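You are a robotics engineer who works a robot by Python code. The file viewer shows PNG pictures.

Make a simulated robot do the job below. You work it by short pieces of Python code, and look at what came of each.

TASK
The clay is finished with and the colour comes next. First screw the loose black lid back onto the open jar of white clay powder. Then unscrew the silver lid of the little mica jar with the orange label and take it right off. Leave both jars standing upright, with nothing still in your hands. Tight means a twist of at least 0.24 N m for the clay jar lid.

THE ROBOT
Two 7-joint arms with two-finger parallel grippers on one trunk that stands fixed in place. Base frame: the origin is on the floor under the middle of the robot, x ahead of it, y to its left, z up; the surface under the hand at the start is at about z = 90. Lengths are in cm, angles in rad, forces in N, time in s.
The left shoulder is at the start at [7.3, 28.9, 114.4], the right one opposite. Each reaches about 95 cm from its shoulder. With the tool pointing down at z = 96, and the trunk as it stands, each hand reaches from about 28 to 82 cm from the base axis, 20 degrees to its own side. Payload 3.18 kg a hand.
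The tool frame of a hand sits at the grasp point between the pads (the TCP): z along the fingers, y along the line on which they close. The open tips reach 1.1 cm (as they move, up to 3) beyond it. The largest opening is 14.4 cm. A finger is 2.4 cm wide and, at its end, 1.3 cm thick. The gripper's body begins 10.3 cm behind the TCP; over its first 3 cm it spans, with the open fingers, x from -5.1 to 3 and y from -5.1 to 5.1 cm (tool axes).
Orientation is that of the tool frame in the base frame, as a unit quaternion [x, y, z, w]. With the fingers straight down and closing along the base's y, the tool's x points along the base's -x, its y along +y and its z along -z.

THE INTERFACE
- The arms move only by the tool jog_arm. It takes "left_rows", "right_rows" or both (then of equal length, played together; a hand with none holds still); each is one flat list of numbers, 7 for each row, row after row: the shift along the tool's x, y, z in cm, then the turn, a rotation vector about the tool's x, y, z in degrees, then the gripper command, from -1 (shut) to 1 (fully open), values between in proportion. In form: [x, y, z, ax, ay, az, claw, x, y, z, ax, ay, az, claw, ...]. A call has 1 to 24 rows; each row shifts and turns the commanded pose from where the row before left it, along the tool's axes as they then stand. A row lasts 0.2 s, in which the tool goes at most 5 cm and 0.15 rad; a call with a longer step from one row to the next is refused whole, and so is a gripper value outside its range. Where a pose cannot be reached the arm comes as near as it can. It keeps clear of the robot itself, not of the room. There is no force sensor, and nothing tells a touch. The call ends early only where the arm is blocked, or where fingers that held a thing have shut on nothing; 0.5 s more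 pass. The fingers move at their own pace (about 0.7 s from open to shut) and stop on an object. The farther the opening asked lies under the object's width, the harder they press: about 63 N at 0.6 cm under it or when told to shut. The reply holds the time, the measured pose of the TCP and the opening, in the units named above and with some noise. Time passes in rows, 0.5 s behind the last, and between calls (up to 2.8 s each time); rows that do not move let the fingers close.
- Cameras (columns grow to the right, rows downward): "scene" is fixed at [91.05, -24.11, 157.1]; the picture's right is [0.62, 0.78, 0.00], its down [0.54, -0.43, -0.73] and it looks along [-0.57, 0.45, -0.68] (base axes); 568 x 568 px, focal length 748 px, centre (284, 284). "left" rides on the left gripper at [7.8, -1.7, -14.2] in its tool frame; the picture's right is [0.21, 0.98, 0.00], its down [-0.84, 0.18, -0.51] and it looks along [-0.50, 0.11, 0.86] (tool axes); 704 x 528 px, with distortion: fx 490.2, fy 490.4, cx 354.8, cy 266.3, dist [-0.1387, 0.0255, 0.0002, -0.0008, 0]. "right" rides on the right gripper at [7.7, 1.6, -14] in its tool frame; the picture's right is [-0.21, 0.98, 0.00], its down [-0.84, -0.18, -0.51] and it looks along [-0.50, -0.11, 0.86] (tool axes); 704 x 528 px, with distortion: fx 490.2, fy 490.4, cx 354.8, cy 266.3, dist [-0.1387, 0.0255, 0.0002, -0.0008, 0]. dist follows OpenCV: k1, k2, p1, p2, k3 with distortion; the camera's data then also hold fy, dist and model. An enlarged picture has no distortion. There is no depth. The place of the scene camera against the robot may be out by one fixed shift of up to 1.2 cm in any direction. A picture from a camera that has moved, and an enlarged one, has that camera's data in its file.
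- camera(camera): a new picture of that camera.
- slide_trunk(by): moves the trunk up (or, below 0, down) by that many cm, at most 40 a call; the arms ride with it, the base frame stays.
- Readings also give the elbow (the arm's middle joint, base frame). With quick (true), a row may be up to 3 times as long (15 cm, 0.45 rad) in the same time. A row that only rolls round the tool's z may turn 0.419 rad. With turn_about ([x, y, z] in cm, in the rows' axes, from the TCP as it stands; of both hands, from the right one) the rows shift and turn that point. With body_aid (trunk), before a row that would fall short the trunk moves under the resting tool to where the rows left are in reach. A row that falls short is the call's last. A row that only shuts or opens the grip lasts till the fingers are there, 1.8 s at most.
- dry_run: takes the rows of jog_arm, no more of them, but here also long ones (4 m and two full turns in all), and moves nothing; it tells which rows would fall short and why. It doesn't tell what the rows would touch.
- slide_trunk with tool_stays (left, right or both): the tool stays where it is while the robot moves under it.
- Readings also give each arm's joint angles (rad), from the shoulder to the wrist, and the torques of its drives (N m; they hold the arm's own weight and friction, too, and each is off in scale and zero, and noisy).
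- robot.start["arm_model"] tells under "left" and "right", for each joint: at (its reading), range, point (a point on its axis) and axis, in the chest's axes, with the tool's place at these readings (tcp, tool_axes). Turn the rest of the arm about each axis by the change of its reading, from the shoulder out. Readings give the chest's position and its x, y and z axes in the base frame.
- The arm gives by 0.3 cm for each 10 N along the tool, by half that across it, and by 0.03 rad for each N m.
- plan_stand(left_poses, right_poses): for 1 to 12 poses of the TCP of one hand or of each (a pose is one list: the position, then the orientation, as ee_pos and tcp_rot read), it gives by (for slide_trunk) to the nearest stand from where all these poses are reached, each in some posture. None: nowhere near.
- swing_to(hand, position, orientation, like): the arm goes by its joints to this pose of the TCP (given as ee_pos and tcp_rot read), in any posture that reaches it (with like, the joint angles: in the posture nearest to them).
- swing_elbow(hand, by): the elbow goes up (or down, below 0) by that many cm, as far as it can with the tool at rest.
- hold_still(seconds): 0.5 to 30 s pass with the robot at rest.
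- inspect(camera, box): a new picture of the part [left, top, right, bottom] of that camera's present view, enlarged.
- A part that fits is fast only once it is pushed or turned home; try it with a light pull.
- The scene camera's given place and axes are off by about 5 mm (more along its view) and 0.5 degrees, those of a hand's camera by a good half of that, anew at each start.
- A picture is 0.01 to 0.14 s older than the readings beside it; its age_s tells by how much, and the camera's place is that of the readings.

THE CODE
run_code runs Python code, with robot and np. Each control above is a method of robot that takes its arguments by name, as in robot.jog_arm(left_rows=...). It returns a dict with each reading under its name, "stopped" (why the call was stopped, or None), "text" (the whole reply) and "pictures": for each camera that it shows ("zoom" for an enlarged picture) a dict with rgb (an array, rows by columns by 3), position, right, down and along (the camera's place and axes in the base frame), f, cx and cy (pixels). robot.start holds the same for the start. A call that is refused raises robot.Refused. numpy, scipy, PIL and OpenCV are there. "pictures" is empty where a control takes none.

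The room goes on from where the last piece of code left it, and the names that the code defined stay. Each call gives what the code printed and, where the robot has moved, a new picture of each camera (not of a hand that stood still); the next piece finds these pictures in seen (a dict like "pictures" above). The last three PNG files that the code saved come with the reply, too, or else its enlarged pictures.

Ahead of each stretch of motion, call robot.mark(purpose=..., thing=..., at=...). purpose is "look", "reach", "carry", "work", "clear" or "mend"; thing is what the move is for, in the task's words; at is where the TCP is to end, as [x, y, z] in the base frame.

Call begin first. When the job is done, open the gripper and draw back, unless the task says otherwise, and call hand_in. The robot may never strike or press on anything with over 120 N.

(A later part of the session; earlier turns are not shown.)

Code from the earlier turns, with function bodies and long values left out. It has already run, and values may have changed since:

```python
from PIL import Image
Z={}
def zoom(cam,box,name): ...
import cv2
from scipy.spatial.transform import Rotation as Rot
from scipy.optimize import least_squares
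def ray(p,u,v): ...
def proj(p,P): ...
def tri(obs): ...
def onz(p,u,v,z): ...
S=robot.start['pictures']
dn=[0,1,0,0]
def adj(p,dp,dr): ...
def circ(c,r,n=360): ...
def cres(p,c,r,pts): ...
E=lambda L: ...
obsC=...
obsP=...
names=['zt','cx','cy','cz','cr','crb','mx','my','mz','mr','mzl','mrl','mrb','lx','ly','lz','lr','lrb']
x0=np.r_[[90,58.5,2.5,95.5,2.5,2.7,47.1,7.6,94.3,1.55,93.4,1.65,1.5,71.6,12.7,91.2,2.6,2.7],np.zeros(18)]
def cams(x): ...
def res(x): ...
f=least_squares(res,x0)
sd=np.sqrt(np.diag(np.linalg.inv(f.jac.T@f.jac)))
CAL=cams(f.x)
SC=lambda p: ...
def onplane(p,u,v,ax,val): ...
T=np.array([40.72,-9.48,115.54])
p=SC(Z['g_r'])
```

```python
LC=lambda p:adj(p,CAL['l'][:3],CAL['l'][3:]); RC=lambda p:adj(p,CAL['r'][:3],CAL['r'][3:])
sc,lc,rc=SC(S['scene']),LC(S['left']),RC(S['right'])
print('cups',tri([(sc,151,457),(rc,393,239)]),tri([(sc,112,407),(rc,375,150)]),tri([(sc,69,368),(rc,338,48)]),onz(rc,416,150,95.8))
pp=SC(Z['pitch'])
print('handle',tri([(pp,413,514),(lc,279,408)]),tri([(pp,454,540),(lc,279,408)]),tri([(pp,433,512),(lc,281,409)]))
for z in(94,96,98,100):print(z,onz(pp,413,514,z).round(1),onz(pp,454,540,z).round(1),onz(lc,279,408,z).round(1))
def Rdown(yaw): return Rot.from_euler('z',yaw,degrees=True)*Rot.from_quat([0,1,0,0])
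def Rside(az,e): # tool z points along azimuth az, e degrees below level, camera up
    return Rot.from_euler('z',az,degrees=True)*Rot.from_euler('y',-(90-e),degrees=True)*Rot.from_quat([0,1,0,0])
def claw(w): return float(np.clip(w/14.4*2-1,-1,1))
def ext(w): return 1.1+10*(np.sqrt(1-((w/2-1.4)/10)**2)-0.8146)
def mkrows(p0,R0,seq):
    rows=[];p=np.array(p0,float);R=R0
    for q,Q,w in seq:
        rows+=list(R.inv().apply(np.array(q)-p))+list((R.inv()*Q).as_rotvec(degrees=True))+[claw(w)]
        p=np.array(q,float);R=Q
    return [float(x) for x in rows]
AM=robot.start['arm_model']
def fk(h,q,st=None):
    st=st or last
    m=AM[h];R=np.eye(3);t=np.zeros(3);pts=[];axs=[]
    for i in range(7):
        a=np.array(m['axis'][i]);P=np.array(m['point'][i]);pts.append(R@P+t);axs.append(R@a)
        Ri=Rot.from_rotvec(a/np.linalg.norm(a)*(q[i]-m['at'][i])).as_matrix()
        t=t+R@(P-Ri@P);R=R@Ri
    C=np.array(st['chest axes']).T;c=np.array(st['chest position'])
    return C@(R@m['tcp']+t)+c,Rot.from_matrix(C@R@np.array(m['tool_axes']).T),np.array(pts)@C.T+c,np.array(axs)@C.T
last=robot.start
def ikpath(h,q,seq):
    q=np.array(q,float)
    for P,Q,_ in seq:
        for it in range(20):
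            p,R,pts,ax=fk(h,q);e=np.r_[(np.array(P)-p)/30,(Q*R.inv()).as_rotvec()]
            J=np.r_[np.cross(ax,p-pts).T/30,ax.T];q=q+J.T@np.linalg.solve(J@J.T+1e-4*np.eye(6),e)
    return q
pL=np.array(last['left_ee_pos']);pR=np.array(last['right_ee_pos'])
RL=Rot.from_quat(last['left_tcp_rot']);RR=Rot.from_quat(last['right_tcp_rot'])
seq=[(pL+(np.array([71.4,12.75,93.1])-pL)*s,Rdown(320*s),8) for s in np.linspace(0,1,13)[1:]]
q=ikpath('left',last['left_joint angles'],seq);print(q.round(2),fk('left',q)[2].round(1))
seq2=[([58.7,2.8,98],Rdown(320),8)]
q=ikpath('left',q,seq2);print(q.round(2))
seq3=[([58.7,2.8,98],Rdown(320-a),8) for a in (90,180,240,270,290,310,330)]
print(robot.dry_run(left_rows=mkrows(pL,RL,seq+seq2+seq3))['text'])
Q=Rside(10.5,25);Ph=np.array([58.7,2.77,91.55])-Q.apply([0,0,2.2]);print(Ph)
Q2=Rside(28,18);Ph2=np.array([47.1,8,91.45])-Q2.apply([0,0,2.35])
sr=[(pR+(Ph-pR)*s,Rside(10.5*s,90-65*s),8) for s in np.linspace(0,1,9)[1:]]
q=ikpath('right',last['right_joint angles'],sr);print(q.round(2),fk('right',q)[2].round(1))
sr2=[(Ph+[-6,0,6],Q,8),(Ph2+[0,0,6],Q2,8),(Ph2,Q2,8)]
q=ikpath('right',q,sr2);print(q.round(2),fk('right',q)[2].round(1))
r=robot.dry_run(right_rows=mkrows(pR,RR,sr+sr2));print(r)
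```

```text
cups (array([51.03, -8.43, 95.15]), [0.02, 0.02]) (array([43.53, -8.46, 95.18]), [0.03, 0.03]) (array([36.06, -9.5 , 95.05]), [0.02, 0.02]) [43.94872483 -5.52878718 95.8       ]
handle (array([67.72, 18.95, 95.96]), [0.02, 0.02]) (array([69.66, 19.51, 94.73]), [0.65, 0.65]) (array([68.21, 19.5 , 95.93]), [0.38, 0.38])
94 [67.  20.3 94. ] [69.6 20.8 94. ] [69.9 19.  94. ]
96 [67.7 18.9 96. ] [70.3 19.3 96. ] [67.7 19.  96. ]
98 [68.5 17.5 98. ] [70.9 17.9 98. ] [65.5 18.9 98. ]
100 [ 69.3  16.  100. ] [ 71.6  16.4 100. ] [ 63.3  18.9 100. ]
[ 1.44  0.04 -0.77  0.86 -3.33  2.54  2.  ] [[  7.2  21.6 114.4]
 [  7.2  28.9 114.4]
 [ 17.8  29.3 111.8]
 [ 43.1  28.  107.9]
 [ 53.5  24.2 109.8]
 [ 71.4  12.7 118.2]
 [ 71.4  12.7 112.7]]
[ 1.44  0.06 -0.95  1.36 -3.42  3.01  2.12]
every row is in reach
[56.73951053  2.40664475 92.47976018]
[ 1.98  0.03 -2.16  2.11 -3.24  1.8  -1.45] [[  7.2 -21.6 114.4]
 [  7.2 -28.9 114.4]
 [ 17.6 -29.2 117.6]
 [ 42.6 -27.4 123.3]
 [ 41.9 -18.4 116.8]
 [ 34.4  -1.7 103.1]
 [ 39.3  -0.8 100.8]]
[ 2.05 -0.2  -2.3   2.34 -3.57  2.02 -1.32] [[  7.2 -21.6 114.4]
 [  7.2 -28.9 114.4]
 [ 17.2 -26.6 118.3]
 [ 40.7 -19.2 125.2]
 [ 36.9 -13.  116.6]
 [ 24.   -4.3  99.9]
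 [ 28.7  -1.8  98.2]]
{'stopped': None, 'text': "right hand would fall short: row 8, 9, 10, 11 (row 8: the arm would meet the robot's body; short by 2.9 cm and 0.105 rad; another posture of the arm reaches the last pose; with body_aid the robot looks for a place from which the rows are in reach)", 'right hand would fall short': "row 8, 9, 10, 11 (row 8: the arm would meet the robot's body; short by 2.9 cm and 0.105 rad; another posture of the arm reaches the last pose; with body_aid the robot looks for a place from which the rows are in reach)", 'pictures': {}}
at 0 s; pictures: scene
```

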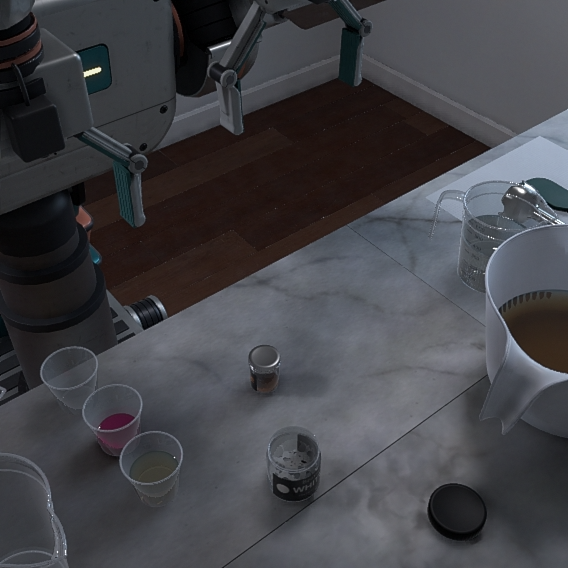

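```python
wrap=lambda a:(a+np.pi)%(2*np.pi)-np.pi
def ikall(h,P,Q,q2s,n=14,st=None):
    rng=np.random.default_rng(0);lim=np.array(AM[h]['range']);out=[]
    for q2 in q2s:
        sols=[]
        for k in range(n):
            q=rng.uniform(lim[:,0],lim[:,1]);q[1]=q2;q[0]=rng.uniform(0,2.5);q[2]=rng.uniform(-2.3,0);q[3]=1.6
            idx=[0,2,3,4,5,6]
            for it in range(40):
                p,R,pts,ax=fk(h,q,st);e=np.r_[(np.array(P)-p)/30,(Q*R.inv()).as_rotvec()]
                if np.linalg.norm(e)<1e-3:break
                J=np.r_[np.cross(ax,p-pts).T/30,ax.T][:,idx];d=J.T@np.linalg.solve(J@J.T+1e-3*np.eye(6),e);q[idx]+=d/max(1,np.abs(d).max()/.6)
            else: continue
            q=wrap(q)
            if np.all(q[:4]>lim[:4,0]) and np.all(q[:4]<lim[:4,1]) and not any(np.abs(q-s).max()<.05 for s in sols): sols.append(q)
        out+=sorted(sols,key=lambda q:q[5])
    return out
def show(h,P,Q,q2s):
    lim=np.array(AM[h]['range'])
    for q in ikall(h,P,Q,q2s):
        pts=fk(h,q)[2]
        if pts[3][2]>100: print('  ',q.round(2),'ok ' if np.all(q>lim[:,0]) and np.all(q<lim[:,1]) else 'LIM','elbow',pts[3].round(0))
print('R clay');show('right',Ph,Q,[0.05,0.12,0.18])
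print('R mica');show('right',Ph2,Q2,[-.3,-.15,0,0.1])
print('L lid');show('left',[71.4,12.75,93.1],Rdown(320),[-.15,-0.05,0.05])
print('L clay');show('left',[58.7,2.8,98],Rdown(320),[-.3,-.15,0,0.1])
print('L mica');show('left',[47.1,8,97],Rdown(0),[-.15,0,0.2,0.35])
```

```text
R clay
   [ 1.95  0.05 -2.14  2.11  1.02 -1.82  2.79] ok  elbow [ 43. -28. 122.]
   [ 1.95  0.05 -2.14  2.11  3.02  1.82 -1.5 ] LIM elbow [ 43. -28. 122.]
   [ 1.83  0.12 -2.04  2.11  0.99 -1.91  2.69] ok  elbow [ 43. -30. 118.]
   [ 1.83  0.12 -2.04  2.11  2.91  1.91 -1.68] LIM elbow [ 43. -30. 118.]
   [ 1.69  0.18 -1.92  2.11  0.95 -1.98  2.58] ok  elbow [ 44. -32. 114.]
   [ 1.69  0.18 -1.92  2.11  2.79  1.98 -1.87] ok  elbow [ 44. -32. 113.]
R mica
   [ 2.16 -0.3  -2.34  2.34  0.95 -1.96 -3.01] LIM elbow [ 39. -16. 128.]
   [ 2.16 -0.3  -2.34  2.34  2.8   1.96 -1.15] ok  elbow [ 39. -16. 128.]
   [ 1.99 -0.15 -2.27  2.34  0.9  -2.05  3.09] LIM elbow [ 42. -21. 123.]
   [ 1.99 -0.15 -2.27  2.34  2.66  2.05 -1.43] ok  elbow [ 42. -21. 123.]
   [ 1.78  0.   -2.15  2.34  0.81 -2.11  2.86] ok  elbow [ 44. -26. 116.]
   [ 1.78  0.   -2.15  2.34  2.5   2.11 -1.73] ok  elbow [ 44. -26. 116.]
   [ 1.61  0.1  -2.04  2.34  0.72 -2.12  2.65] ok  elbow [ 44. -30. 110.]
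   [ 1.61  0.1  -2.04  2.34  2.4   2.12 -1.95] ok  elbow [ 44. -30. 110.]
L lid
   [ 1.33 -0.15 -0.27  0.86  1.54 -2.87  0.95] LIM elbow [ 42.  23. 105.]
   [ 1.33 -0.15 -0.27  0.86  2.07  2.87  1.48] LIM elbow [ 42.  23. 105.]
   [ 1.37 -0.05 -0.52  0.85  1.7  -2.72  0.93] ok  elbow [ 43.  25. 106.]
   [ 1.37 -0.05 -0.52  0.86  2.51  2.72  1.75] ok  elbow [ 43.  25. 106.]
   [ 1.45  0.05 -0.81  0.85  1.86 -2.5   0.87] ok  elbow [ 43.  28. 108.]
   [ 2.03  0.05 -2.33  0.85  2.8  -1.56  0.32] ok  elbow [ 42.  28. 125.]
   [ 2.03  0.05 -2.33  0.86 -1.26  1.56  2.54] ok  elbow [ 42.  28. 125.]
   [ 1.45  0.05 -0.81  0.86  3.02  2.51  2.04] LIM elbow [ 43.  28. 108.]
L clay
   [ 2.45 -0.15 -2.56  1.36  3.12 -1.23  0.35] LIM elbow [ 35.  22. 137.]
   [ 2.45 -0.15 -2.56  1.36 -0.7   1.23  2.81] ok  elbow [ 35.  22. 137.]
   [ 2.32  0.   -2.31  1.36  2.83 -1.36  0.6 ] ok  elbow [ 38.  27. 135.]
   [ 2.32  0.   -2.31  1.36 -1.09  1.36  2.97] ok  elbow [ 38.  27. 135.]
   [ 1.51  0.1  -1.06  1.36  2.41 -2.68  1.59] ok  elbow [ 43.  30. 110.]
   [ 2.18  0.1  -2.08  1.36  2.63 -1.54  0.79] ok  elbow [ 40.  30. 131.]
   [ 2.19  0.1  -2.08  1.36 -1.41  1.53  3.03] LIM elbow [ 40.  30. 131.]
   [ 1.51  0.1  -1.06  1.36 -3.    2.68  2.46] LIM elbow [ 43.  30. 110.]
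L mica
   [ 2.67  0.   -2.52  1.91  2.93 -0.93  1.12] LIM elbow [ 29.  27. 143.]
   [ 2.67  0.   -2.52  1.91 -0.71  0.93 -2.52] ok  elbow [ 29.  27. 143.]
   [ 2.49  0.2  -2.29  1.91  2.62 -1.14  1.48] ok  elbow [ 34.  34. 139.]
   [ 2.49  0.2  -2.29  1.91 -1.14  1.14 -2.29] ok  elbow [ 34.  34. 139.]
   [ 1.49  0.35 -1.13  1.91  2.58 -2.61  2.57] ok  elbow [ 42.  39. 109.]
   [ 2.25  0.35 -2.01  1.91  2.45 -1.44  1.77] ok  elbow [ 37.  39. 132.]
   [ 2.25  0.35 -2.01  1.91 -1.52  1.44 -2.2 ] ok  elbow [ 37.  39. 132.]
   [ 1.49  0.35 -1.13  1.91 -2.7   2.61 -2.7 ] ok  elbow [ 42.  39. 109.]
at 0 s; pictures: none, as the robot has not moved
```

```python
def bez(P,s):
    P=[np.array(p,float) for p in P]
    while len(P)>1:P=[a+(b-a)*s for a,b in zip(P[:-1],P[1:])]
    return P[0]
ease=lambda s:s*s*(3-2*s)
CMD={'left':(pL,RL),'right':(pR,RR)}
def rep(r,hs):
    print('t',r['time'],'stopped',r['stopped'])
    for h in hs:
        R=Rot.from_quat(r[h+'_tcp_rot'])
        print(h,r[h+'_ee_pos'],'err',(np.array(r[h+'_ee_pos'])-CMD[h][0]).round(2),(R*CMD[h][1].inv()).as_rotvec(degrees=True).round(2),'w',r[h+'_grip_width'],'\n  q',r[h+'_joint angles'],'\n  tau',r[h+'_joint torques'],'elbow',r[h+'_elbow'])
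def go(left=None,right=None,**kw):
    global last
    a={}
    if left:a['left_rows']=mkrows(*CMD['left'],left)
    if right:a['right_rows']=mkrows(*CMD['right'],right)
    r=robot.jog_arm(**a,**kw);last=r
    if left:CMD['left']=(np.array(left[-1][0],float),left[-1][1])
    if right:CMD['right']=(np.array(right[-1][0],float),right[-1][1])
    rep(r,[h for h,s in(('left',left),('right',right)) if s]);return r
N=38
ctrl=[pL,[50,11,115],[68,11.5,111],[71.4,12.75,102]]
seqA=[(bez(ctrl,.5*s+.5*ease(s)),Rdown(320*s),14.4-6.4*min(1,s*3)) for s in np.linspace(0,1,N+1)[1:]]
print(robot.dry_run(left_rows=mkrows(pL,RL,seqA[1::2]+[([71.4,12.75,93.1],Rdown(320),8),([71.4,12.75,93.1],Rdown(330),8),([71.4,12.75,93.1],Rdown(340),8)]))['text'])
print('clear jug spout',tri([(sc,55,520),(rc,237,146)]))
```

```text
every row is in reach
clear jug spout (array([ 44.08, -19.31,  85.32]), [1.94, 1.94])
at 0 s; pictures: scene
```

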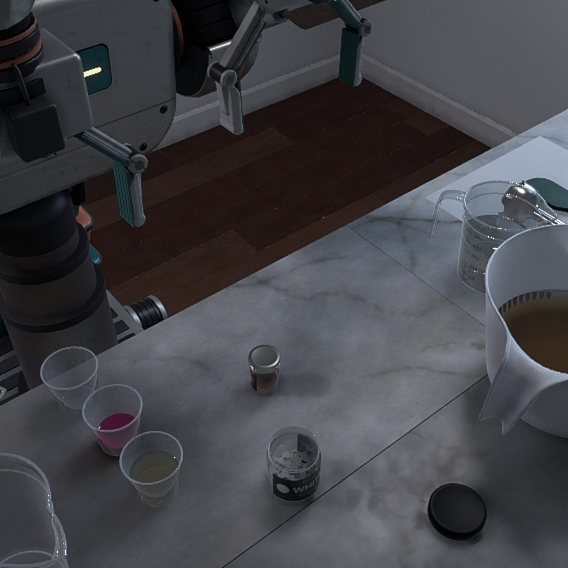

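```python
robot.mark(purpose="reach",thing="loose black lid",at=[71.4,12.75,102])
r=go(left=seqA[:19])
if r['stopped'] is None: r=go(left=seqA[19:])
print(r['text'])
```

```text
t 4.5 stopped None
left [57.58, 12.66, 112.22] err [-0.19  0.1   0.04] [-0.11  0.02  0.08] w 8.05 
  q [1.977, 0.372, -1.374, 1.398, -2.288, 2.463, -0.208] 
  tau [23.16, 1.81, 10.6, -1.38, -0.04, -0.17, 0.01] elbow [40.56, 39.32, 125.29]
t 8.8 stopped None
left [71.24, 12.83, 101.95] err [-0.16  0.08 -0.05] [-0.03  0.25  0.12] w 8.05 
  q [1.808, 0.12, -1.386, 0.764, -2.442, 2.267, 2.278] 
  tau [27.55, 1.1, 7.9, 0.48, 0.01, -0.03, -0.01] elbow [43.24, 30.27, 119.76]
time: 8.8
left_ee_pos: [71.24, 12.83, 101.95]
left_tcp_rot: [0.341, 0.94, -0.001, -0.002]
left_grip_width: 8.05
left_joint angles: [1.808, 0.12, -1.386, 0.764, -2.442, 2.267, 2.278]
left_joint torques: [27.55, 1.1, 7.9, 0.48, 0.01, -0.03, -0.01]
left_elbow: [43.24, 30.27, 119.76]
right_ee_pos: [40.71, -9.48, 115.55]
right_tcp_rot: [0.0, 1.0, 0.0, -0.001]
right_grip_width: 14.35
right_joint angles: [2.262, 0.452, -1.475, 1.864, -1.707, 2.154, -2.4]
right_joint torques: [17.41, 0.46, 9.52, -3.38, 0.08, 0.12, -0.01]
right_elbow: [35.7, -42.21, 133.74]
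left joints allow a turn about the tool's z of: [5.411, -0.873]
trunk travel left (down, up): [-22.6, 14.3]
chest position: [5.23, 0.0, 114.58]
chest axes: [[0.994, 0.0, -0.1095], [0.0, 1.0, 0.0], [0.1095, 0.0, 0.994]]
at 9 s; pictures: scene, left
```

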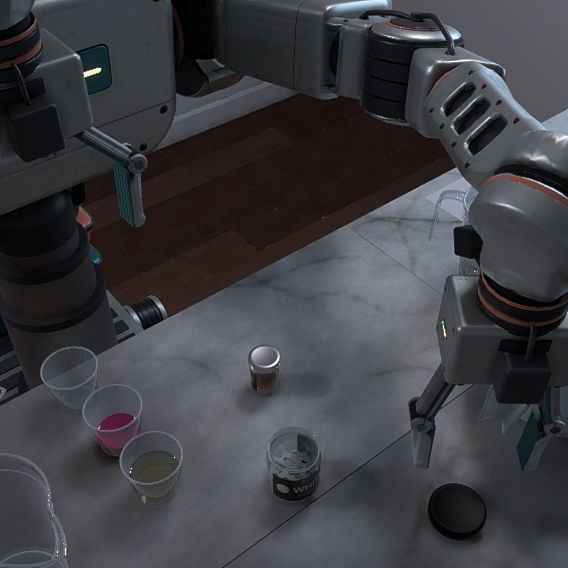

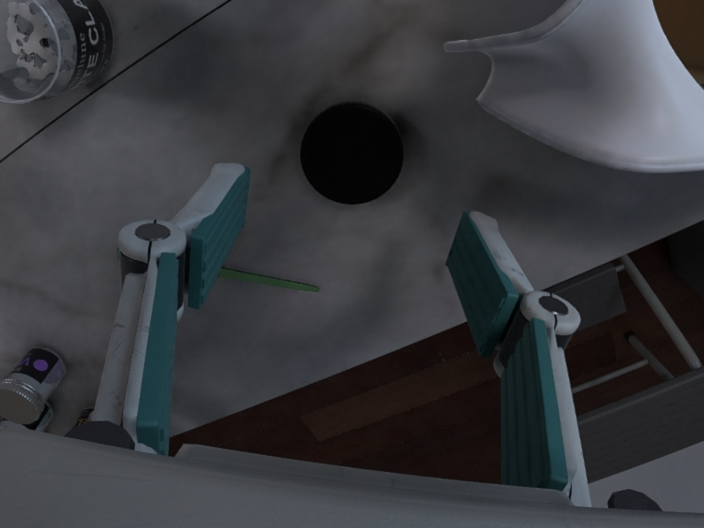

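```python
P1=dict(seen); st1=last
zoom('left',[272,93,432,213],'l2_lid')
zoom('scene',[390,380,568,558],'s2_f')
zoom('left',[170,120,540,380],'l2_f')
```

```text
l2_lid {'position': array([ 64.32,  16.54, 116.21]), 'right': array([ 0.4664,  0.8846, -0.0025]), 'down': array([ 0.764 , -0.4013,  0.5053]), 'along': array([ 0.446 , -0.2375, -0.863 ]), 'f': 2079.7, 'cx': 363.8, 'cy': 750.9, 'age_s': 0.029, 'rgb': (525, 704, 3)}
s2_f {'position': array([ 91.05, -24.11, 157.1 ]), 'right': array([0.6234, 0.7819, 0.    ]), 'down': array([ 0.5353, -0.4268, -0.7289]), 'along': array([-0.5699,  0.4544, -0.6847]), 'f': 2388.6, 'cx': -338.2, 'cy': -306.3, 'age_s': 0.07, 'rgb': (568, 568, 3)}
l2_f {'position': array([ 64.32,  16.54, 116.21]), 'right': array([ 0.4664,  0.8846, -0.0025]), 'down': array([ 0.764 , -0.4013,  0.5053]), 'along': array([ 0.446 , -0.2375, -0.863 ]), 'f': 901.9, 'cx': 351.0, 'cy': 293.9, 'age_s': 0.029, 'rgb': (525, 704, 3)}
at 9 s; pictures: l2_lid.png, s2_f.png, l2_f.png
```

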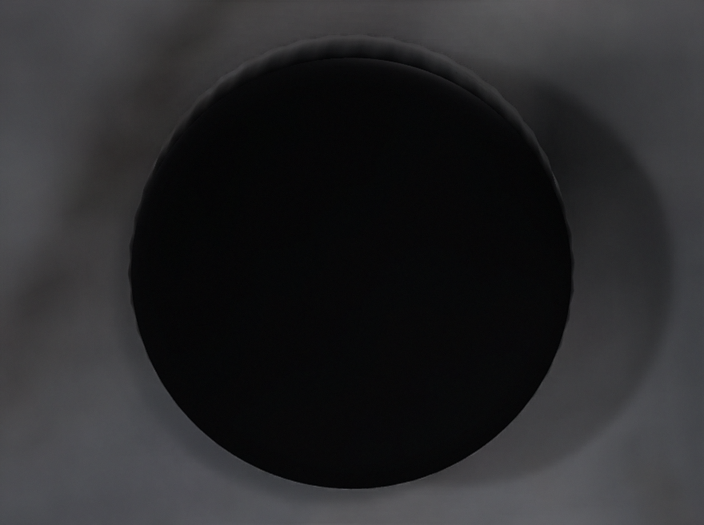

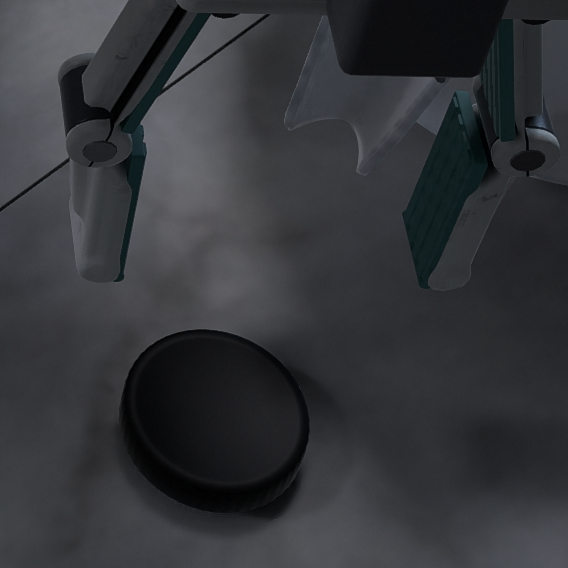

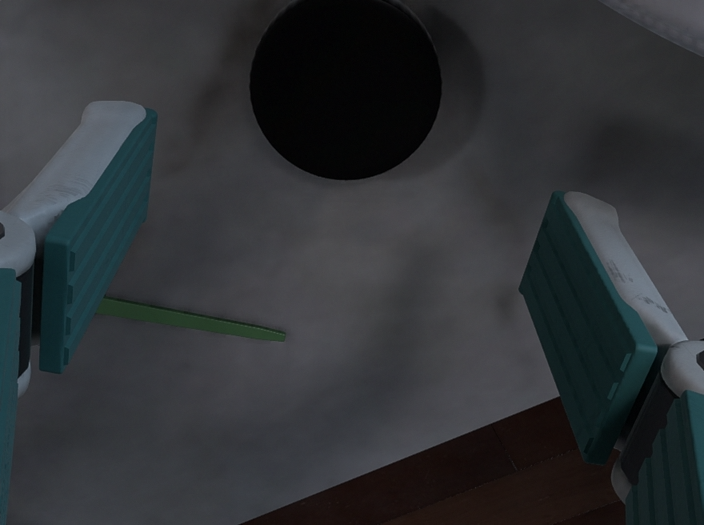

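```python
zoom('right',[110,220,250,325],'r_fa');zoom('right',[500,150,640,255],'r_fb');zoom('left',[0,0,160,120],'l2_clay')
```

```text
r_fa {'position': array([ 33.08,  -7.87, 129.49]), 'right': array([2.088e-01, 9.780e-01, 2.000e-04]), 'down': array([ 0.8425, -0.18  ,  0.5077]), 'along': array([ 0.4965, -0.1059, -0.8615]), 'f': 2322.8, 'cx': 1203.2, 'cy': 231.7, 'age_s': 0.05, 'rgb': (525, 704, 3)}
r_fb {'position': array([ 33.08,  -7.87, 129.49]), 'right': array([2.088e-01, 9.780e-01, 2.000e-04]), 'down': array([ 0.8425, -0.18  ,  0.5077]), 'along': array([ 0.4965, -0.1059, -0.8615]), 'f': 2215.7, 'cx': -665.0, 'cy': 567.0, 'age_s': 0.05, 'rgb': (525, 704, 3)}
l2_clay {'position': array([ 64.32,  16.54, 116.21]), 'right': array([ 0.4664,  0.8846, -0.0025]), 'down': array([ 0.764 , -0.4013,  0.5053]), 'along': array([ 0.446 , -0.2375, -0.863 ]), 'f': 1717.7, 'cx': 1407.7, 'cy': 1055.7, 'age_s': 0.029, 'rgb': (525, 704, 3)}
at 9 s; pictures: r_fa.png, r_fb.png, l2_clay.png
```

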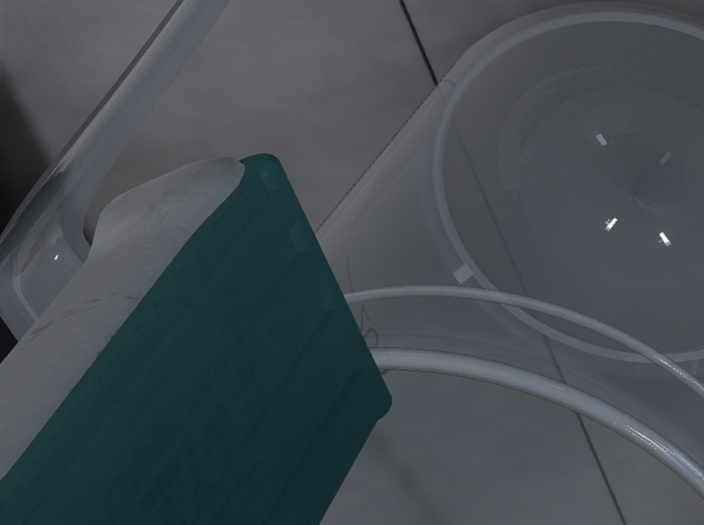

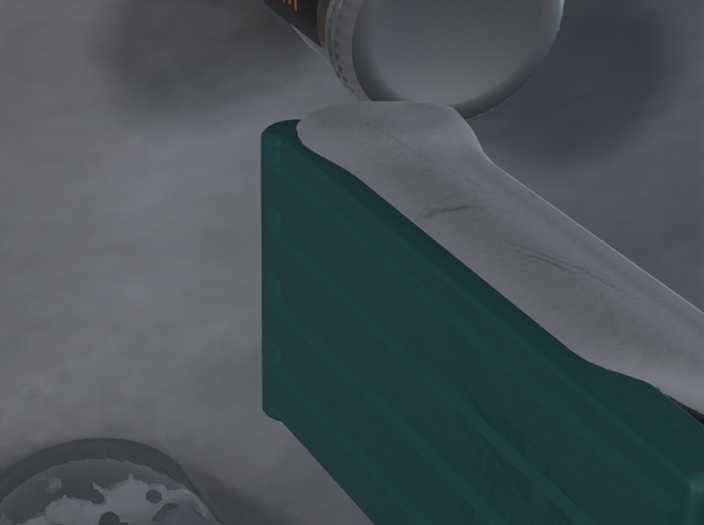

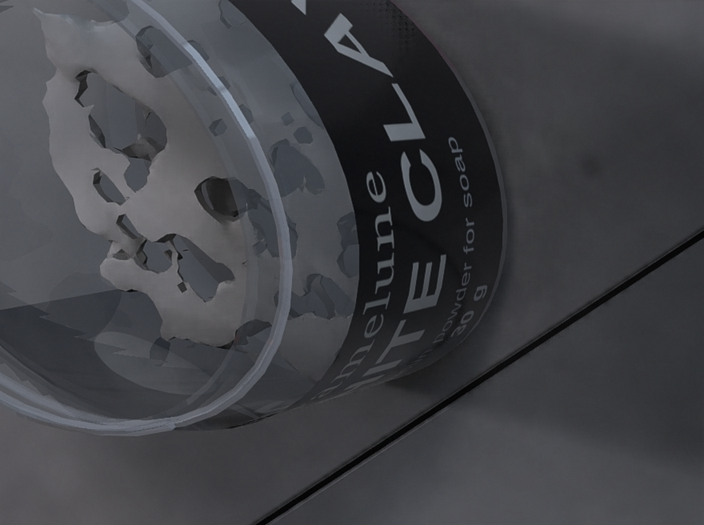

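```python
def adjc(p,c):
    B=np.c_[p['right'],p['down'],p['along']];return adj(p,B@c[:3],B@c[3:])
def pose(st,h): return np.array(st[h+'_ee_pos']),Rot.from_quat(st[h+'_tcp_rot'])
st0=robot.start
Z['l0']=S['left'];Z['l1']=P1['left'];Z['r0']=S['right'];Z['s_pitch']=Z['pitch']
obsC+=[('l2_lid','ltop',[(352,57),(350,488),(230,452),(480,448),(160,375),(545,375),(250,82),(450,81),(510,128)]),
('l2_lid','lbot',[(352,35),(260,56),(440,54),(510,105),(200,98)]),
('l2_clay','cbot',[(510,210),(495,130),(465,68),(500,280)])]
# pad tip corners: (zoom,u,v,state,hand,sx,sy,key of ext)
obsF=[('l2_f',157,112,st1,'left',1,-1,'e8'),('l2_f',146,221,st1,'left',-1,-1,'e8'),('l2_f',554,191,st1,'left',1,1,'e8'),('l2_f',519,290,st1,'left',-1,1,'e8'),
('s2_f',403,214,st1,'left',1,1,'e8'),('s2_f',419,287,st1,'left',-1,1,'e8'),('s2_f',124,280,st1,'left',-1,-1,'e8'),
('l_mica',107,135,st0,'left',1,-1,'e14'),('l_mica',110,499,st0,'left',-1,-1,'e14'),
('r_fa',275,156,st1,'right',1,-1,'e14'),('r_fa',392,405,st1,'right',-1,-1,'e14'),('r_fb',261,132,st1,'right',1,1,'e14'),('r_fb',262,410,st1,'right',-1,1,'e14'),
('g_l',462,246,st0,'left',-1,1,'e14'),('g_l',421,222,st0,'left',1,1,'e14'),('g_r',314,538,st0,'right',-1,1,'e14'),('g_r',285,510,st0,'right',1,1,'e14')]
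obsX=[('s_clay',443,48,'a'),('l_clay',576,283,'a'),('l2_clay',591,163,'a')]
G=dict(zip(names,f.x));G.update(e8=2.6,e14=1.05,hw=1.15,ax=56,ay=8.5)
def circles(g):
    return {'ctop':([g['cx'],g['cy'],g['cz']],g['cr']),'cbot':([g['cx'],g['cy'],g['zt']+.15],g['crb']),'mtop':([g['mx'],g['my'],g['mz']],g['mr']),'mlb':([g['mx'],g['my'],g['mzl']],g['mrl']),'mbot':([g['mx'],g['my'],g['zt']+.1],g['mrb']),'ltop':([g['lx'],g['ly'],g['lz']],g['lr']),'lbot':([g['lx'],g['ly'],g['zt']],g['lrb'])}
def bundle():
    global G,CAL
    nm=list(G);n0=len(nm)
    def cm(x):
        c=x[n0:].reshape(3,6);return {'s':c[0],'g':c[0],'l':c[1],'r':c[2]}
    def pres(p,P,u,v):
        return (proj(p,P)[0]-[u,v])*((P-p['position'])@p['along'])/p['f']
    def res(x):
        g=dict(zip(nm,x));C=cm(x);o=[];cc=circles(g)
        for n,k,pts in obsC:
            o+=list(np.array(cres(adjc(Z[n],C[n[0]]),np.array(cc[k][0]),cc[k][1],pts))/0.06)
        for n,u,v,st,h,sx,sy,k in obsF:
            p,R=pose(st,h);P=p+R.apply([sx*g['hw'],sy*(st[h+'_grip_width']/2+.03),g[k]])
            o+=list(pres(adjc(Z[n],C[n[0]]),P,u,v)/(0.08 if n[0] in 'sg' else .04))
        for n,u,v,k in obsX:
            o+=list(pres(adjc(Z[n],C[n[0]]),np.array([g[k+'x'],g[k+'y'],g['zt']]),u,v)/.06)
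        o+=list(C['s'][:3]/.8)+list(C['s'][3:]/.008)
        for k in 'lr': o+=list(C[k][:3]/.25)+list(C[k][3:]/.005)
        o+=[(g['zt']-90)/.4,(g['e14']-1.05)/.05]
        return np.array(o)
    f=least_squares(res,np.r_[list(G.values()),np.zeros(18)]);sd=np.sqrt(np.diag(np.linalg.inv(f.jac.T@f.jac)))
    print(f.cost,len(f.fun),np.abs(f.fun).max());G=dict(zip(nm,f.x));CAL=cm(f.x)
    print(', '.join(f'{n} {a:.2f}({b:.2f})' for n,a,b in zip(nm,f.x,sd)));print(f.x[n0:].reshape(3,6).round(4))
bundle()
SC=lambda p:adjc(p,CAL['s']);LC=lambda p:adjc(p,CAL['l']);RC=lambda p:adjc(p,CAL['r'])
print('handle',tri([(SC(Z['pitch']),413,514),(LC(Z['l1']),445,47)]),tri([(SC(Z['pitch']),454,540),(LC(Z['l1']),478,99)]))
p,R=pose(st1,'left');print('camera px in scene',proj(SC(P1['scene']),P1['left']['position']))
```

```text
2253.1104363710474 183 45.810299963005164
zt 91.93(0.09), cx 59.01(0.03), cy 2.53(0.03), cz 96.00(0.09), cr 2.37(0.03), crb 3.56(0.03), mx 47.57(0.03), my 7.80(0.04), mz 94.49(0.08), mr 1.71(0.01), mzl 94.20(0.16), mrl 2.11(0.08), mrb 2.71(0.04), lx 71.81(0.03), ly 12.60(0.03), lz 91.62(0.10), lr 2.77(0.01), lrb 3.52(0.03), e8 2.13(0.08), e14 1.13(0.05), hw 1.22(0.01), ax 59.28(0.04), ay 7.20(0.05)
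[[-8.8840e-01 -1.1749e+00  1.1490e+00 -2.4100e-02  9.2000e-03 -1.1900e-02]
 [ 4.5400e-02  4.8500e-02 -6.6960e-01 -1.5500e-02  4.8000e-03  8.9000e-03]
 [-7.1300e-02 -3.2960e-01 -8.9320e-01 -1.7800e-02 -4.0000e-04  3.1000e-03]]
handle (array([67.96, 18.98, 96.05]), [0.08, 0.08]) (array([70.5 , 19.39, 96.1 ]), [0.08, 0.08])
camera px in scene [[474.8642977  259.91476979]]
at 9 s; pictures: none, as the robot has not moved
```

```python
obsX=[('s_clay',463,328,'a'),('l_clay',576,283,'a'),('l2_clay',591,163,'a')]
bundle()
print('handle',tri([(SC(Z['pitch']),413,514),(LC(Z['l1']),445,47)]),tri([(SC(Z['pitch']),454,540),(LC(Z['l1']),478,99)]))
# jug rim height: fit one circle to rim points in scene and left start pictures
def rr(x): return cres(SC(Z['pitch']),x[:3],x[3],[(421,260),(440,210),(490,180),(560,168),(428,300),(560,440)])+cres(LC(Z['l0']),x[:3],x[3],[(440,404),(380,420),(500,410),(540,435)])
print(least_squares(rr,[68,35,103,10]).x)
```

```text
55.34035135138866 183 3.65914000157543
zt 90.04(0.09), cx 58.73(0.03), cy 2.66(0.03), cz 95.81(0.08), cr 2.39(0.03), crb 2.60(0.03), mx 47.09(0.03), my 7.88(0.04), mz 94.77(0.08), mr 1.68(0.01), mzl 93.82(0.13), mrl 1.75(0.06), mrb 1.54(0.03), lx 71.47(0.03), ly 12.62(0.03), lz 91.19(0.10), lr 2.70(0.01), lrb 2.76(0.03), e8 2.47(0.08), e14 1.08(0.05), hw 1.19(0.01), ax 60.43(0.04), ay 5.97(0.05)
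[[-5.400e-03  1.870e-01  1.159e+00 -3.000e-03 -3.100e-03 -1.500e-03]
 [ 8.970e-02  1.480e-01  2.120e-02 -1.000e-04 -1.000e-04 -5.400e-03]
 [-1.561e-01 -5.250e-02 -9.148e-01 -3.300e-03  3.800e-03  4.700e-03]]
handle (array([67.79, 18.68, 96.27]), [0.05, 0.05]) (array([70.27, 19.13, 96.18]), [0.08, 0.08])
[ 68.56470096  35.15197909 103.20191396  12.1922864 ]
at 9 s; pictures: none, as the robot has not moved
```

```python
def ext(w): return 2.98-(11.5-np.sqrt(11.5**2-(w/2-0.85)**2))
print([round(ext(w),2) for w in (14.4,8,5.5,3.4)])
def line(h,P,Q,w0,w1,n):
    p,R=CMD[h];d=(R.inv()*Q).as_rotvec()
    return [(p+(np.array(P)-p)*ease(s),R*Rot.from_rotvec(d*ease(s)),w0+(w1-w0)*s) for s in np.linspace(0,1,n+1)[1:]]
robot.mark(purpose="reach",thing="loose black lid",at=[71.5,12.6,93.2])
r=go(left=line('left',[71.57,12.57,93.2],Rdown(320),8,8,6))
zoom('scene',[390,430,528,568],'s3');zoom('left',[190,130,510,370],'l3')
```

```text
[np.float64(1.07), np.float64(2.54), np.float64(2.82), np.float64(2.95)]
t 10.6 stopped None
left [71.43, 12.63, 93.13] err [-0.14  0.06 -0.07] [-0.03  0.25  0.01] w 8.05 
  q [1.651, 0.154, -1.353, 0.853, -2.461, 2.124, 2.4] 
  tau [27.74, 1.63, 8.67, 1.79, 0.01, -0.16, 0.02] elbow [43.73, 31.46, 113.76]
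s3 {'position': array([ 91.05, -24.11, 157.1 ]), 'right': array([0.6234, 0.7819, 0.    ]), 'down': array([ 0.5353, -0.4268, -0.7289]), 'along': array([-0.5699,  0.4544, -0.6847]), 'f': 3081.0, 'cx': -436.3, 'cy': -600.9, 'age_s': 0.098, 'rgb': (568, 568, 3)}
l3 {'position': array([ 64.36,  16.42, 107.4 ]), 'right': array([ 0.4683,  0.8835, -0.0028]), 'down': array([ 0.7632, -0.4029,  0.5052]), 'along': array([ 0.4453, -0.2387, -0.863 ]), 'f': 1046.5, 'cx': 362.4, 'cy': 298.5, 'age_s': 0.023, 'rgb': (525, 704, 3)}
at 11 s; pictures: scene, left, s3.png, l3.png
```

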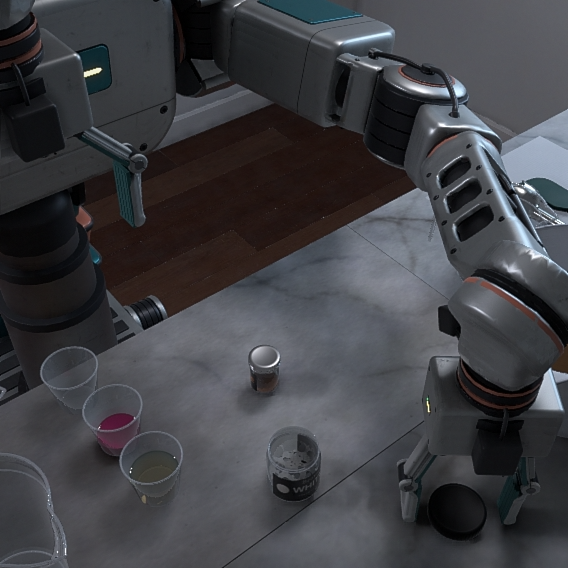

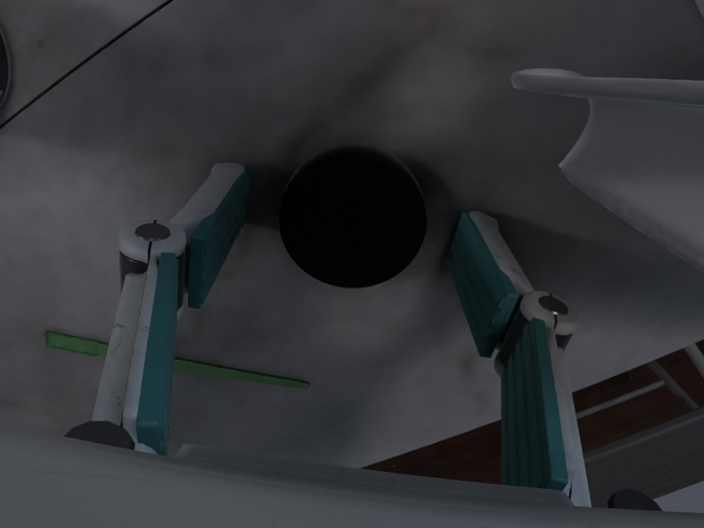

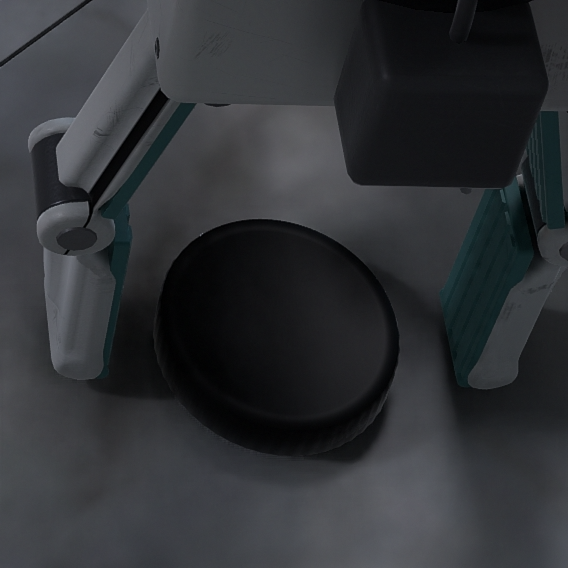

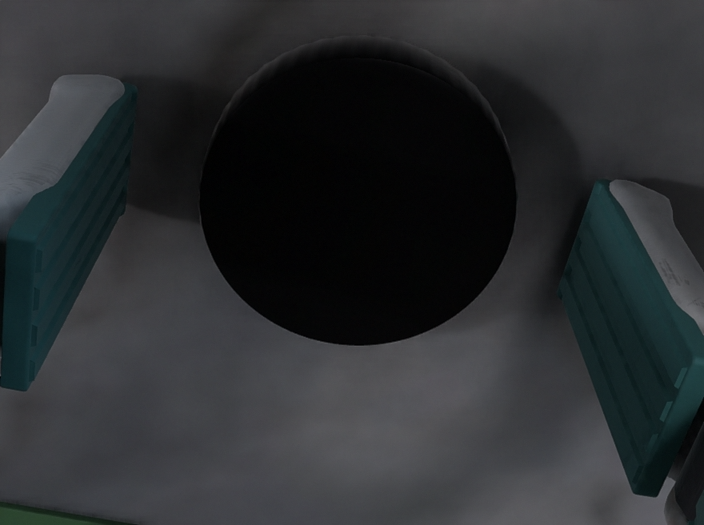

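```python
st3=last
obsC+=[('l3','ltop',[(360,54),(358,345),(260,311),(460,312),(215,258),(503,258),(440,76)]),('l3','lbot',[(358,36),(290,52),(430,54),(480,95),(240,90)])]
obsF+=[('s3',441,296,st3,'left',1,1,'e8'),('s3',457,385,st3,'left',-1,1,'e8'),('s3',109,376,st3,'left',-1,-1,'e8')]
bundle()
p,R=pose(st3,'left');print('lid in tool',R.inv().apply(np.array([G['lx'],G['ly'],G['zt']])-p))
```

```text
62.79980115004435 201 3.6504409482171627
zt 89.97(0.08), cx 58.69(0.03), cy 2.66(0.03), cz 95.77(0.08), cr 2.39(0.03), crb 2.58(0.02), mx 47.05(0.03), my 7.88(0.03), mz 94.74(0.07), mr 1.67(0.01), mzl 93.77(0.13), mrl 1.75(0.06), mrb 1.52(0.03), lx 71.43(0.02), ly 12.65(0.02), lz 91.10(0.08), lr 2.71(0.01), lrb 2.76(0.02), e8 2.51(0.08), e14 1.08(0.05), hw 1.19(0.01), ax 60.39(0.04), ay 5.97(0.04)
[[ 4.8200e-02  2.1850e-01  1.1557e+00 -2.5000e-03 -4.0000e-03 -1.2000e-03]
 [ 8.4500e-02  1.7580e-01 -6.0000e-04  2.0000e-03  6.0000e-04 -5.9000e-03]
 [-1.4850e-01 -2.4400e-02 -9.1260e-01 -1.6000e-03  3.4000e-03  4.1000e-03]]
lid in tool [0.00352329 0.02267863 3.15860691]
at 11 s; pictures: none, as the robot has not moved
```

```python
p,R=CMD['left']
r=go(left=[(p,R,6.2),(p,R,5.2),(p,R,5.2)])
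def handpts(w):
    e=ext(w);L=[]
    for sy in(-1,1):
        for sx in(-1,1):
            L+=[[1.2*sx,sy*(w/2+1.3),e],[1.2*sx,sy*w/2,e],[1.5*sx,sy*(w/2+2.1),e-5.8],[3*sx,sy*5.1,-10.3],[3*sx,sy*5.1,-16.5]]
        L+=[[-5.1,1.5*sy,-10.8],[-5.1,1.5*sy,-14.5],[10,3.5*sy,-13],[10,3.5*sy,-17]]
    return np.array(L)
Q=Rside(10.5,25);Ph=np.array([58.69,2.66,91.6])-Q.apply([0,0,2.15])
for off in ([-4,-.7,9],[-5,-1,13]):
    Pp=Ph+off
    for qq in ikall('right',Pp,Q,[0,0.1,.2]):
        if qq[5]<0 and fk('right',qq)[2][3][2]>112:
            q0=np.array(last['right_joint angles']);print(off,qq.round(2),fk('right',qq)[2][3].round(0))
            for s in np.linspace(0,1,11):
                p,R,pts,_=fk('right',q0+(qq-q0)*s);H=p+R.apply(handpts(14.4));print('    ',round(s,1),p.round(0),'low',H[H[:,2].argmin()].round(0))
```

```text
t 11.7 stopped None
left [71.43, 12.64, 93.12] err [-0.14  0.07 -0.08] [-0.03  0.25  0.01] w 5.46 
  q [1.651, 0.154, -1.353, 0.853, -2.463, 2.124, 2.4] 
  tau [28.2, 1.15, 8.3, 1.64, 0.04, -0.05, -0.05] elbow [43.73, 31.46, 113.76]
[-4, -0.7, 9] [ 2.34  0.   -2.11  2.28  1.25 -1.69  2.88] [ 37. -26. 135.]
     0.0 [ 41.  -9. 115.] low [ 42.  -1. 114.]
     0.1 [ 37.  -3. 113.] low [ 36. -11. 111.]
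     0.2 [ 33.   4. 112.] low [ 28.  -3. 109.]
     0.3 [ 29.  10. 113.] low [ 37.  13. 110.]
     0.4 [ 28.  16. 114.] low [ 34.  16. 108.]
     0.5 [ 30.  20. 115.] low [ 32.  18. 107.]
     0.6 [ 34.  22. 114.] low [ 33.  20. 105.]
     0.7 [ 40.  22. 111.] low [ 35.  21. 104.]
     0.8 [ 46.  17. 107.] low [ 40.  21. 102.]
     0.9 [ 50.  10. 103.] low [ 36.   3. 100.]
     1.0 [ 53.   2. 102.] low [38. -5. 98.]
[-4, -0.7, 9] [ 2.14  0.1  -1.98  2.28  1.28 -1.89  2.8 ] [ 40. -30. 130.]
     0.0 [ 41.  -9. 115.] low [ 42.  -1. 114.]
     0.1 [ 38.  -3. 113.] low [ 36. -11. 110.]
     0.2 [ 34.   5. 113.] low [ 29.  -2. 110.]
     0.3 [ 30.  11. 114.] low [ 38.  15. 112.]
     0.4 [ 29.  17. 116.] low [ 36.  17. 111.]
     0.5 [ 32.  21. 118.] low [ 34.  20. 110.]
     0.6 [ 37.  22. 117.] low [ 36.  22. 109.]
     0.7 [ 43.  21. 114.] low [ 38.  22. 107.]
     0.8 [ 48.  16. 109.] low [ 39.   4. 103.]
     0.9 [ 52.   9. 104.] low [ 37.   3. 100.]
     1.0 [ 53.   2. 102.] low [36.  2. 98.]
[-4, -0.7, 9] [ 1.81  0.2  -1.74  2.28  1.28 -2.2   2.66] [ 43. -33. 119.]
     0.0 [ 41.  -9. 115.] low [ 42.  -1. 114.]
     0.1 [ 38.  -2. 113.] low [ 37. -10. 110.]
     0.2 [ 34.   6. 113.] low [ 29.  -0. 110.]
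     0.3 [ 31.  13. 116.] low [ 38.  17. 115.]
     0.4 [ 31.  18. 120.] low [ 38.  20. 115.]
     0.5 [ 35.  21. 123.] low [ 38.  16. 114.]
     0.6 [ 41.  21. 122.] low [ 40.  17. 112.]
     0.7 [ 47.  19. 117.] low [ 45.   5. 109.]
     0.8 [ 52.  14. 111.] low [ 41.   4. 103.]
     0.9 [ 53.   8. 105.] low [ 38.   3. 100.]
     1.0 [ 53.   2. 102.] low [36.  2. 98.]
[-5, -1, 13] [ 2.52  0.   -2.1   2.31  1.32 -1.55  2.84] [ 33. -26. 140.]
     0.0 [ 41.  -9. 115.] low [ 42.  -1. 114.]
     0.1 [ 37.  -3. 114.] low [ 36. -11. 111.]
     0.2 [ 32.   3. 113.] low [ 28.  -3. 110.]
     0.3 [ 28.   9. 113.] low [ 36.  13. 111.]
     0.4 [ 26.  15. 115.] low [ 33.  15. 109.]
     0.5 [ 27.  19. 116.] low [ 30.  17. 108.]
     0.6 [ 31.  22. 115.] low [ 31.  19. 107.]
     0.7 [ 37.  21. 113.] low [ 33.  21. 106.]
     0.8 [ 44.  17. 110.] low [ 37.  20. 105.]
     0.9 [ 49.  10. 107.] low [ 34.   3. 103.]
     1.0 [ 52.   1. 106.] low [ 35.   2. 102.]
[-5, -1, 13] [ 2.32  0.1  -1.97  2.31  1.36 -1.78  2.78] [ 37. -30. 135.]
     0.0 [ 41.  -9. 115.] low [ 42.  -1. 114.]
     0.1 [ 37.  -3. 114.] low [ 36. -11. 111.]
     0.2 [ 33.   4. 113.] low [ 28.  -3. 110.]
     0.3 [ 29.  10. 115.] low [ 36.  14. 113.]
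     0.4 [ 27.  16. 117.] low [ 34.  17. 112.]
     0.5 [ 29.  20. 119.] low [ 32.  19. 111.]
     0.6 [ 34.  22. 119.] low [ 34.  21. 111.]
     0.7 [ 40.  21. 116.] low [ 36.  22. 109.]
     0.8 [ 46.  17. 112.] low [ 37.   4. 106.]
     0.9 [ 50.  10. 108.] low [ 35.   3. 104.]
     1.0 [ 52.   1. 106.] low [ 37.  -5. 102.]
[-5, -1, 13] [ 1.96  0.2  -1.72  2.3   1.41 -2.16  2.68] [ 42. -33. 124.]
     0.0 [ 41.  -9. 115.] low [ 42.  -1. 114.]
     0.1 [ 37.  -2. 114.] low [ 36. -10. 111.]
     0.2 [ 33.   6. 114.] low [ 28.  -1. 111.]
     0.3 [ 30.  12. 118.] low [ 37.  16. 116.]
     0.4 [ 29.  18. 122.] low [ 36.  19. 116.]
     0.5 [ 33.  21. 125.] low [ 36.  16. 116.]
     0.6 [ 39.  21. 124.] low [ 38.  17. 115.]
     0.7 [ 45.  19. 120.] low [ 44.   5. 112.]
     0.8 [ 50.  15. 114.] low [ 40.   4. 107.]
     0.9 [ 52.   8. 109.] low [ 37.   3. 104.]
     1.0 [ 52.   1. 106.] low [ 35.   2. 102.]
at 12 s; pictures: scene, left
```

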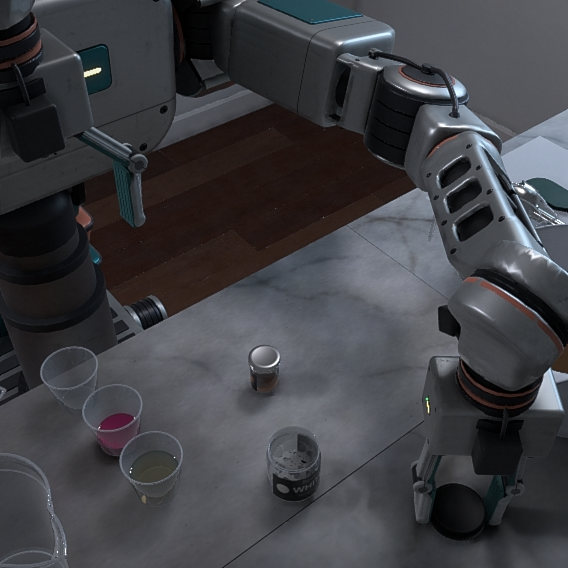

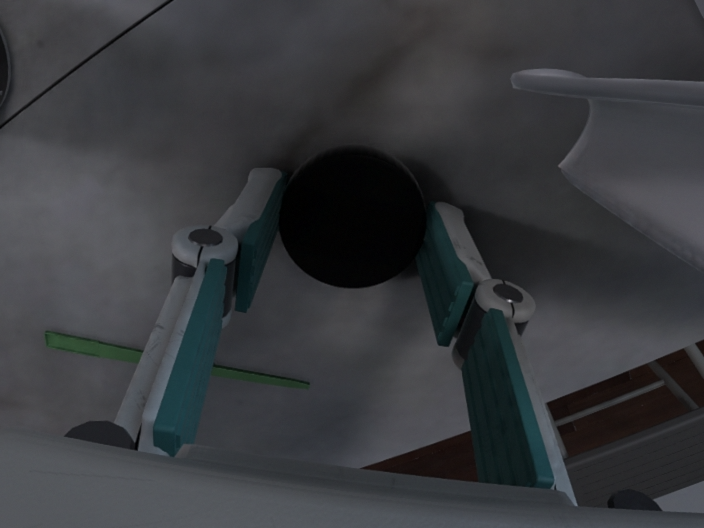

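```python
Pp=Ph+[-4.5,-.8,10.5]
robot.mark(purpose="reach",thing="open jar of white clay powder",at=Pp.round(1).tolist())
try:
    r=robot.swing_to(hand='right',position=Pp.tolist(),orientation=Q.as_quat().tolist(),like=[2.15,0.12,-1.95,2.29,1.3,-1.9,2.77]);last=r
    CMD['right']=(Pp,Q);rep(r,['left','right']);print(r['text'])
except robot.Refused as e: print('refused',e)
```

```text
t 18.6 stopped None
left [71.43, 12.65, 93.12] err [-0.14  0.08 -0.08] [-0.03  0.25  0.01] w 5.46 
  q [1.651, 0.154, -1.353, 0.853, -2.463, 2.124, 2.4] 
  tau [28.05, 0.76, 8.45, 1.79, 0.1, -0.05, -0.03] elbow [43.73, 31.46, 113.76]
right [52.27, 1.55, 103.11] err [-0.    0.05  0.1 ] [0.17 0.19 0.09] w 14.34 
  q [2.143, 0.124, -1.932, 2.292, 1.319, -1.923, 2.773] 
  tau [17.88, 1.91, 8.56, -1.53, -0.95, -0.87, 0.01] elbow [40.36, -30.7, 129.84]
time: 18.6
left_ee_pos: [71.43, 12.65, 93.12]
left_tcp_rot: [0.342, 0.94, -0.001, -0.002]
left_grip_width: 5.46
left_joint angles: [1.651, 0.154, -1.353, 0.853, -2.463, 2.124, 2.4]
left_joint torques: [28.05, 0.76, 8.45, 1.79, 0.1, -0.05, -0.03]
left_elbow: [43.73, 31.46, 113.76]
right_ee_pos: [52.27, 1.55, 103.11]
right_tcp_rot: [-0.077, 0.841, 0.051, 0.534]
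right_grip_width: 14.34
right_joint angles: [2.143, 0.124, -1.932, 2.292, 1.319, -1.923, 2.773]
right_joint torques: [17.88, 1.91, 8.56, -1.53, -0.95, -0.87, 0.01]
right_elbow: [40.36, -30.7, 129.84]
trunk travel left (down, up): [-22.6, 14.3]
chest position: [5.22, 0.0, 114.6]
chest axes: [[0.994, 0.0, -0.1092], [0.0, 1.0, 0.0], [0.1092, 0.0, 0.994]]
at 19 s; pictures: scene, right
```

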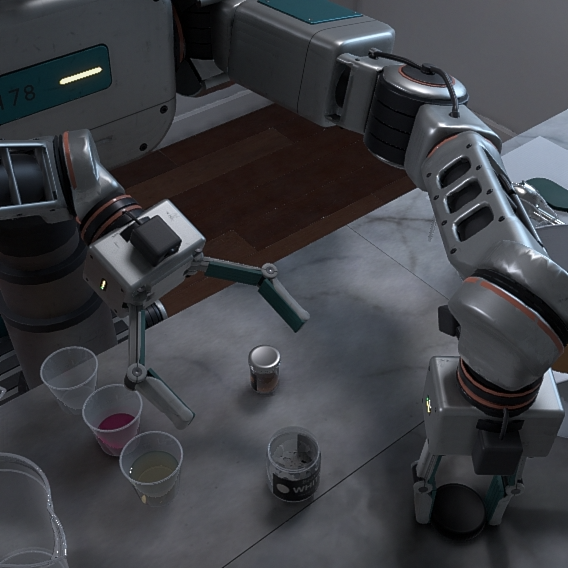

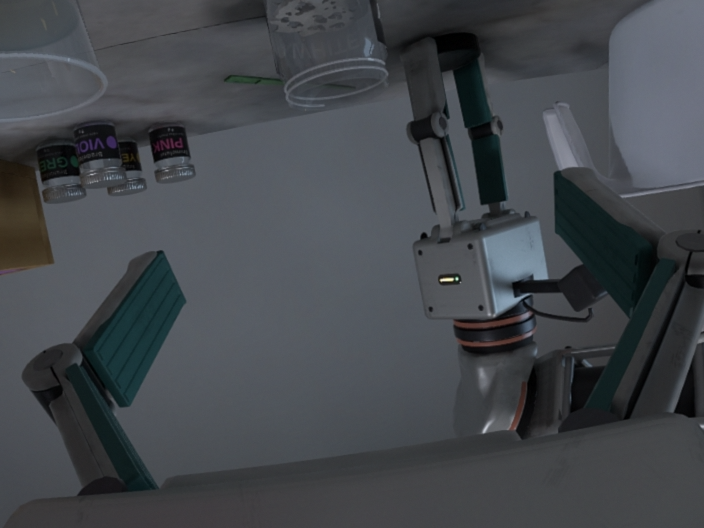

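```python
P4=dict(seen);st4=last
zoom('right',[250,0,510,195],'r4_a');zoom('right',[400,180,640,360],'r4_cam')
Rside0=lambda az,e:Rot.from_euler('z',az,degrees=True)*Rot.from_euler('y',-(90-e),degrees=True)*Rot.from_quat([0,1,0,0])
def Rside(az,e): return Rside0(az,e)*Rot.from_euler('z',180,degrees=True)
Q=Rside(10.5,25);print(Q.as_matrix().round(2))
Pq=Ph+[-2,-.37,4.5]
seqB=[(Pp+(Pq-Pp)*ease(s)**1.5,Rside0(10.5,25)*Rot.from_euler('z',-180*s,degrees=True),14.4-6.8*min(1,s*5)) for s in np.linspace(0,1,23)[1:]]
for p,R,w in seqB[::3]:
    H=p+R.apply(handpts(w));print(H[H[:,2].argmin()].round(1))
for az in (20,28,35):
    Q2=Rside(az,18);Ph2=np.array([47.05,7.88,91.5])-Q2.apply([0,0,2.35])
    print(az,robot.dry_run(right_rows=mkrows(*CMD['right'],seqB[1::2]+[(Ph,Q,7.6),(Ph+[-5,-1,6],Q,8),(Ph2+[-2,-1,5],Q2,8),(Ph2,Q2,8)]))['text'])
```

```text
r4_a {'position': array([ 36.19,   0.24, 101.86]), 'right': array([-0.0925,  0.977 ,  0.1919]), 'down': array([-0.067 , -0.1985,  0.9779]), 'along': array([0.9935, 0.0776, 0.0838]), 'f': 1219.1, 'cx': 283.7, 'cy': 702.5, 'age_s': 0.021, 'rgb': (525, 704, 3)}
r4_cam {'position': array([ 36.19,   0.24, 101.86]), 'right': array([-0.0925,  0.977 ,  0.1919]), 'down': array([-0.067 , -0.1985,  0.9779]), 'along': array([0.9935, 0.0776, 0.0838]), 'f': 1344.8, 'cx': -124.2, 'cy': 251.7, 'age_s': 0.021, 'rgb': (525, 704, 3)}
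[[ 0.42  0.18  0.89]
 [ 0.08 -0.98  0.17]
 [ 0.91  0.   -0.42]]
[36.   0.6 99.1]
[52.2  5.5 98.2]
[52.5  3.3 96.7]
[53.2  1.2 95.5]
[53.7  1.5 94.1]
[54.9 -0.5 93.3]
[56.3 -2.  93.5]
[55.7  7.3 94.8]
20 every row is in reach
28 every row is in reach
35 every row is in reach
at 19 s; pictures: scene, r4_a.png, r4_cam.png
```

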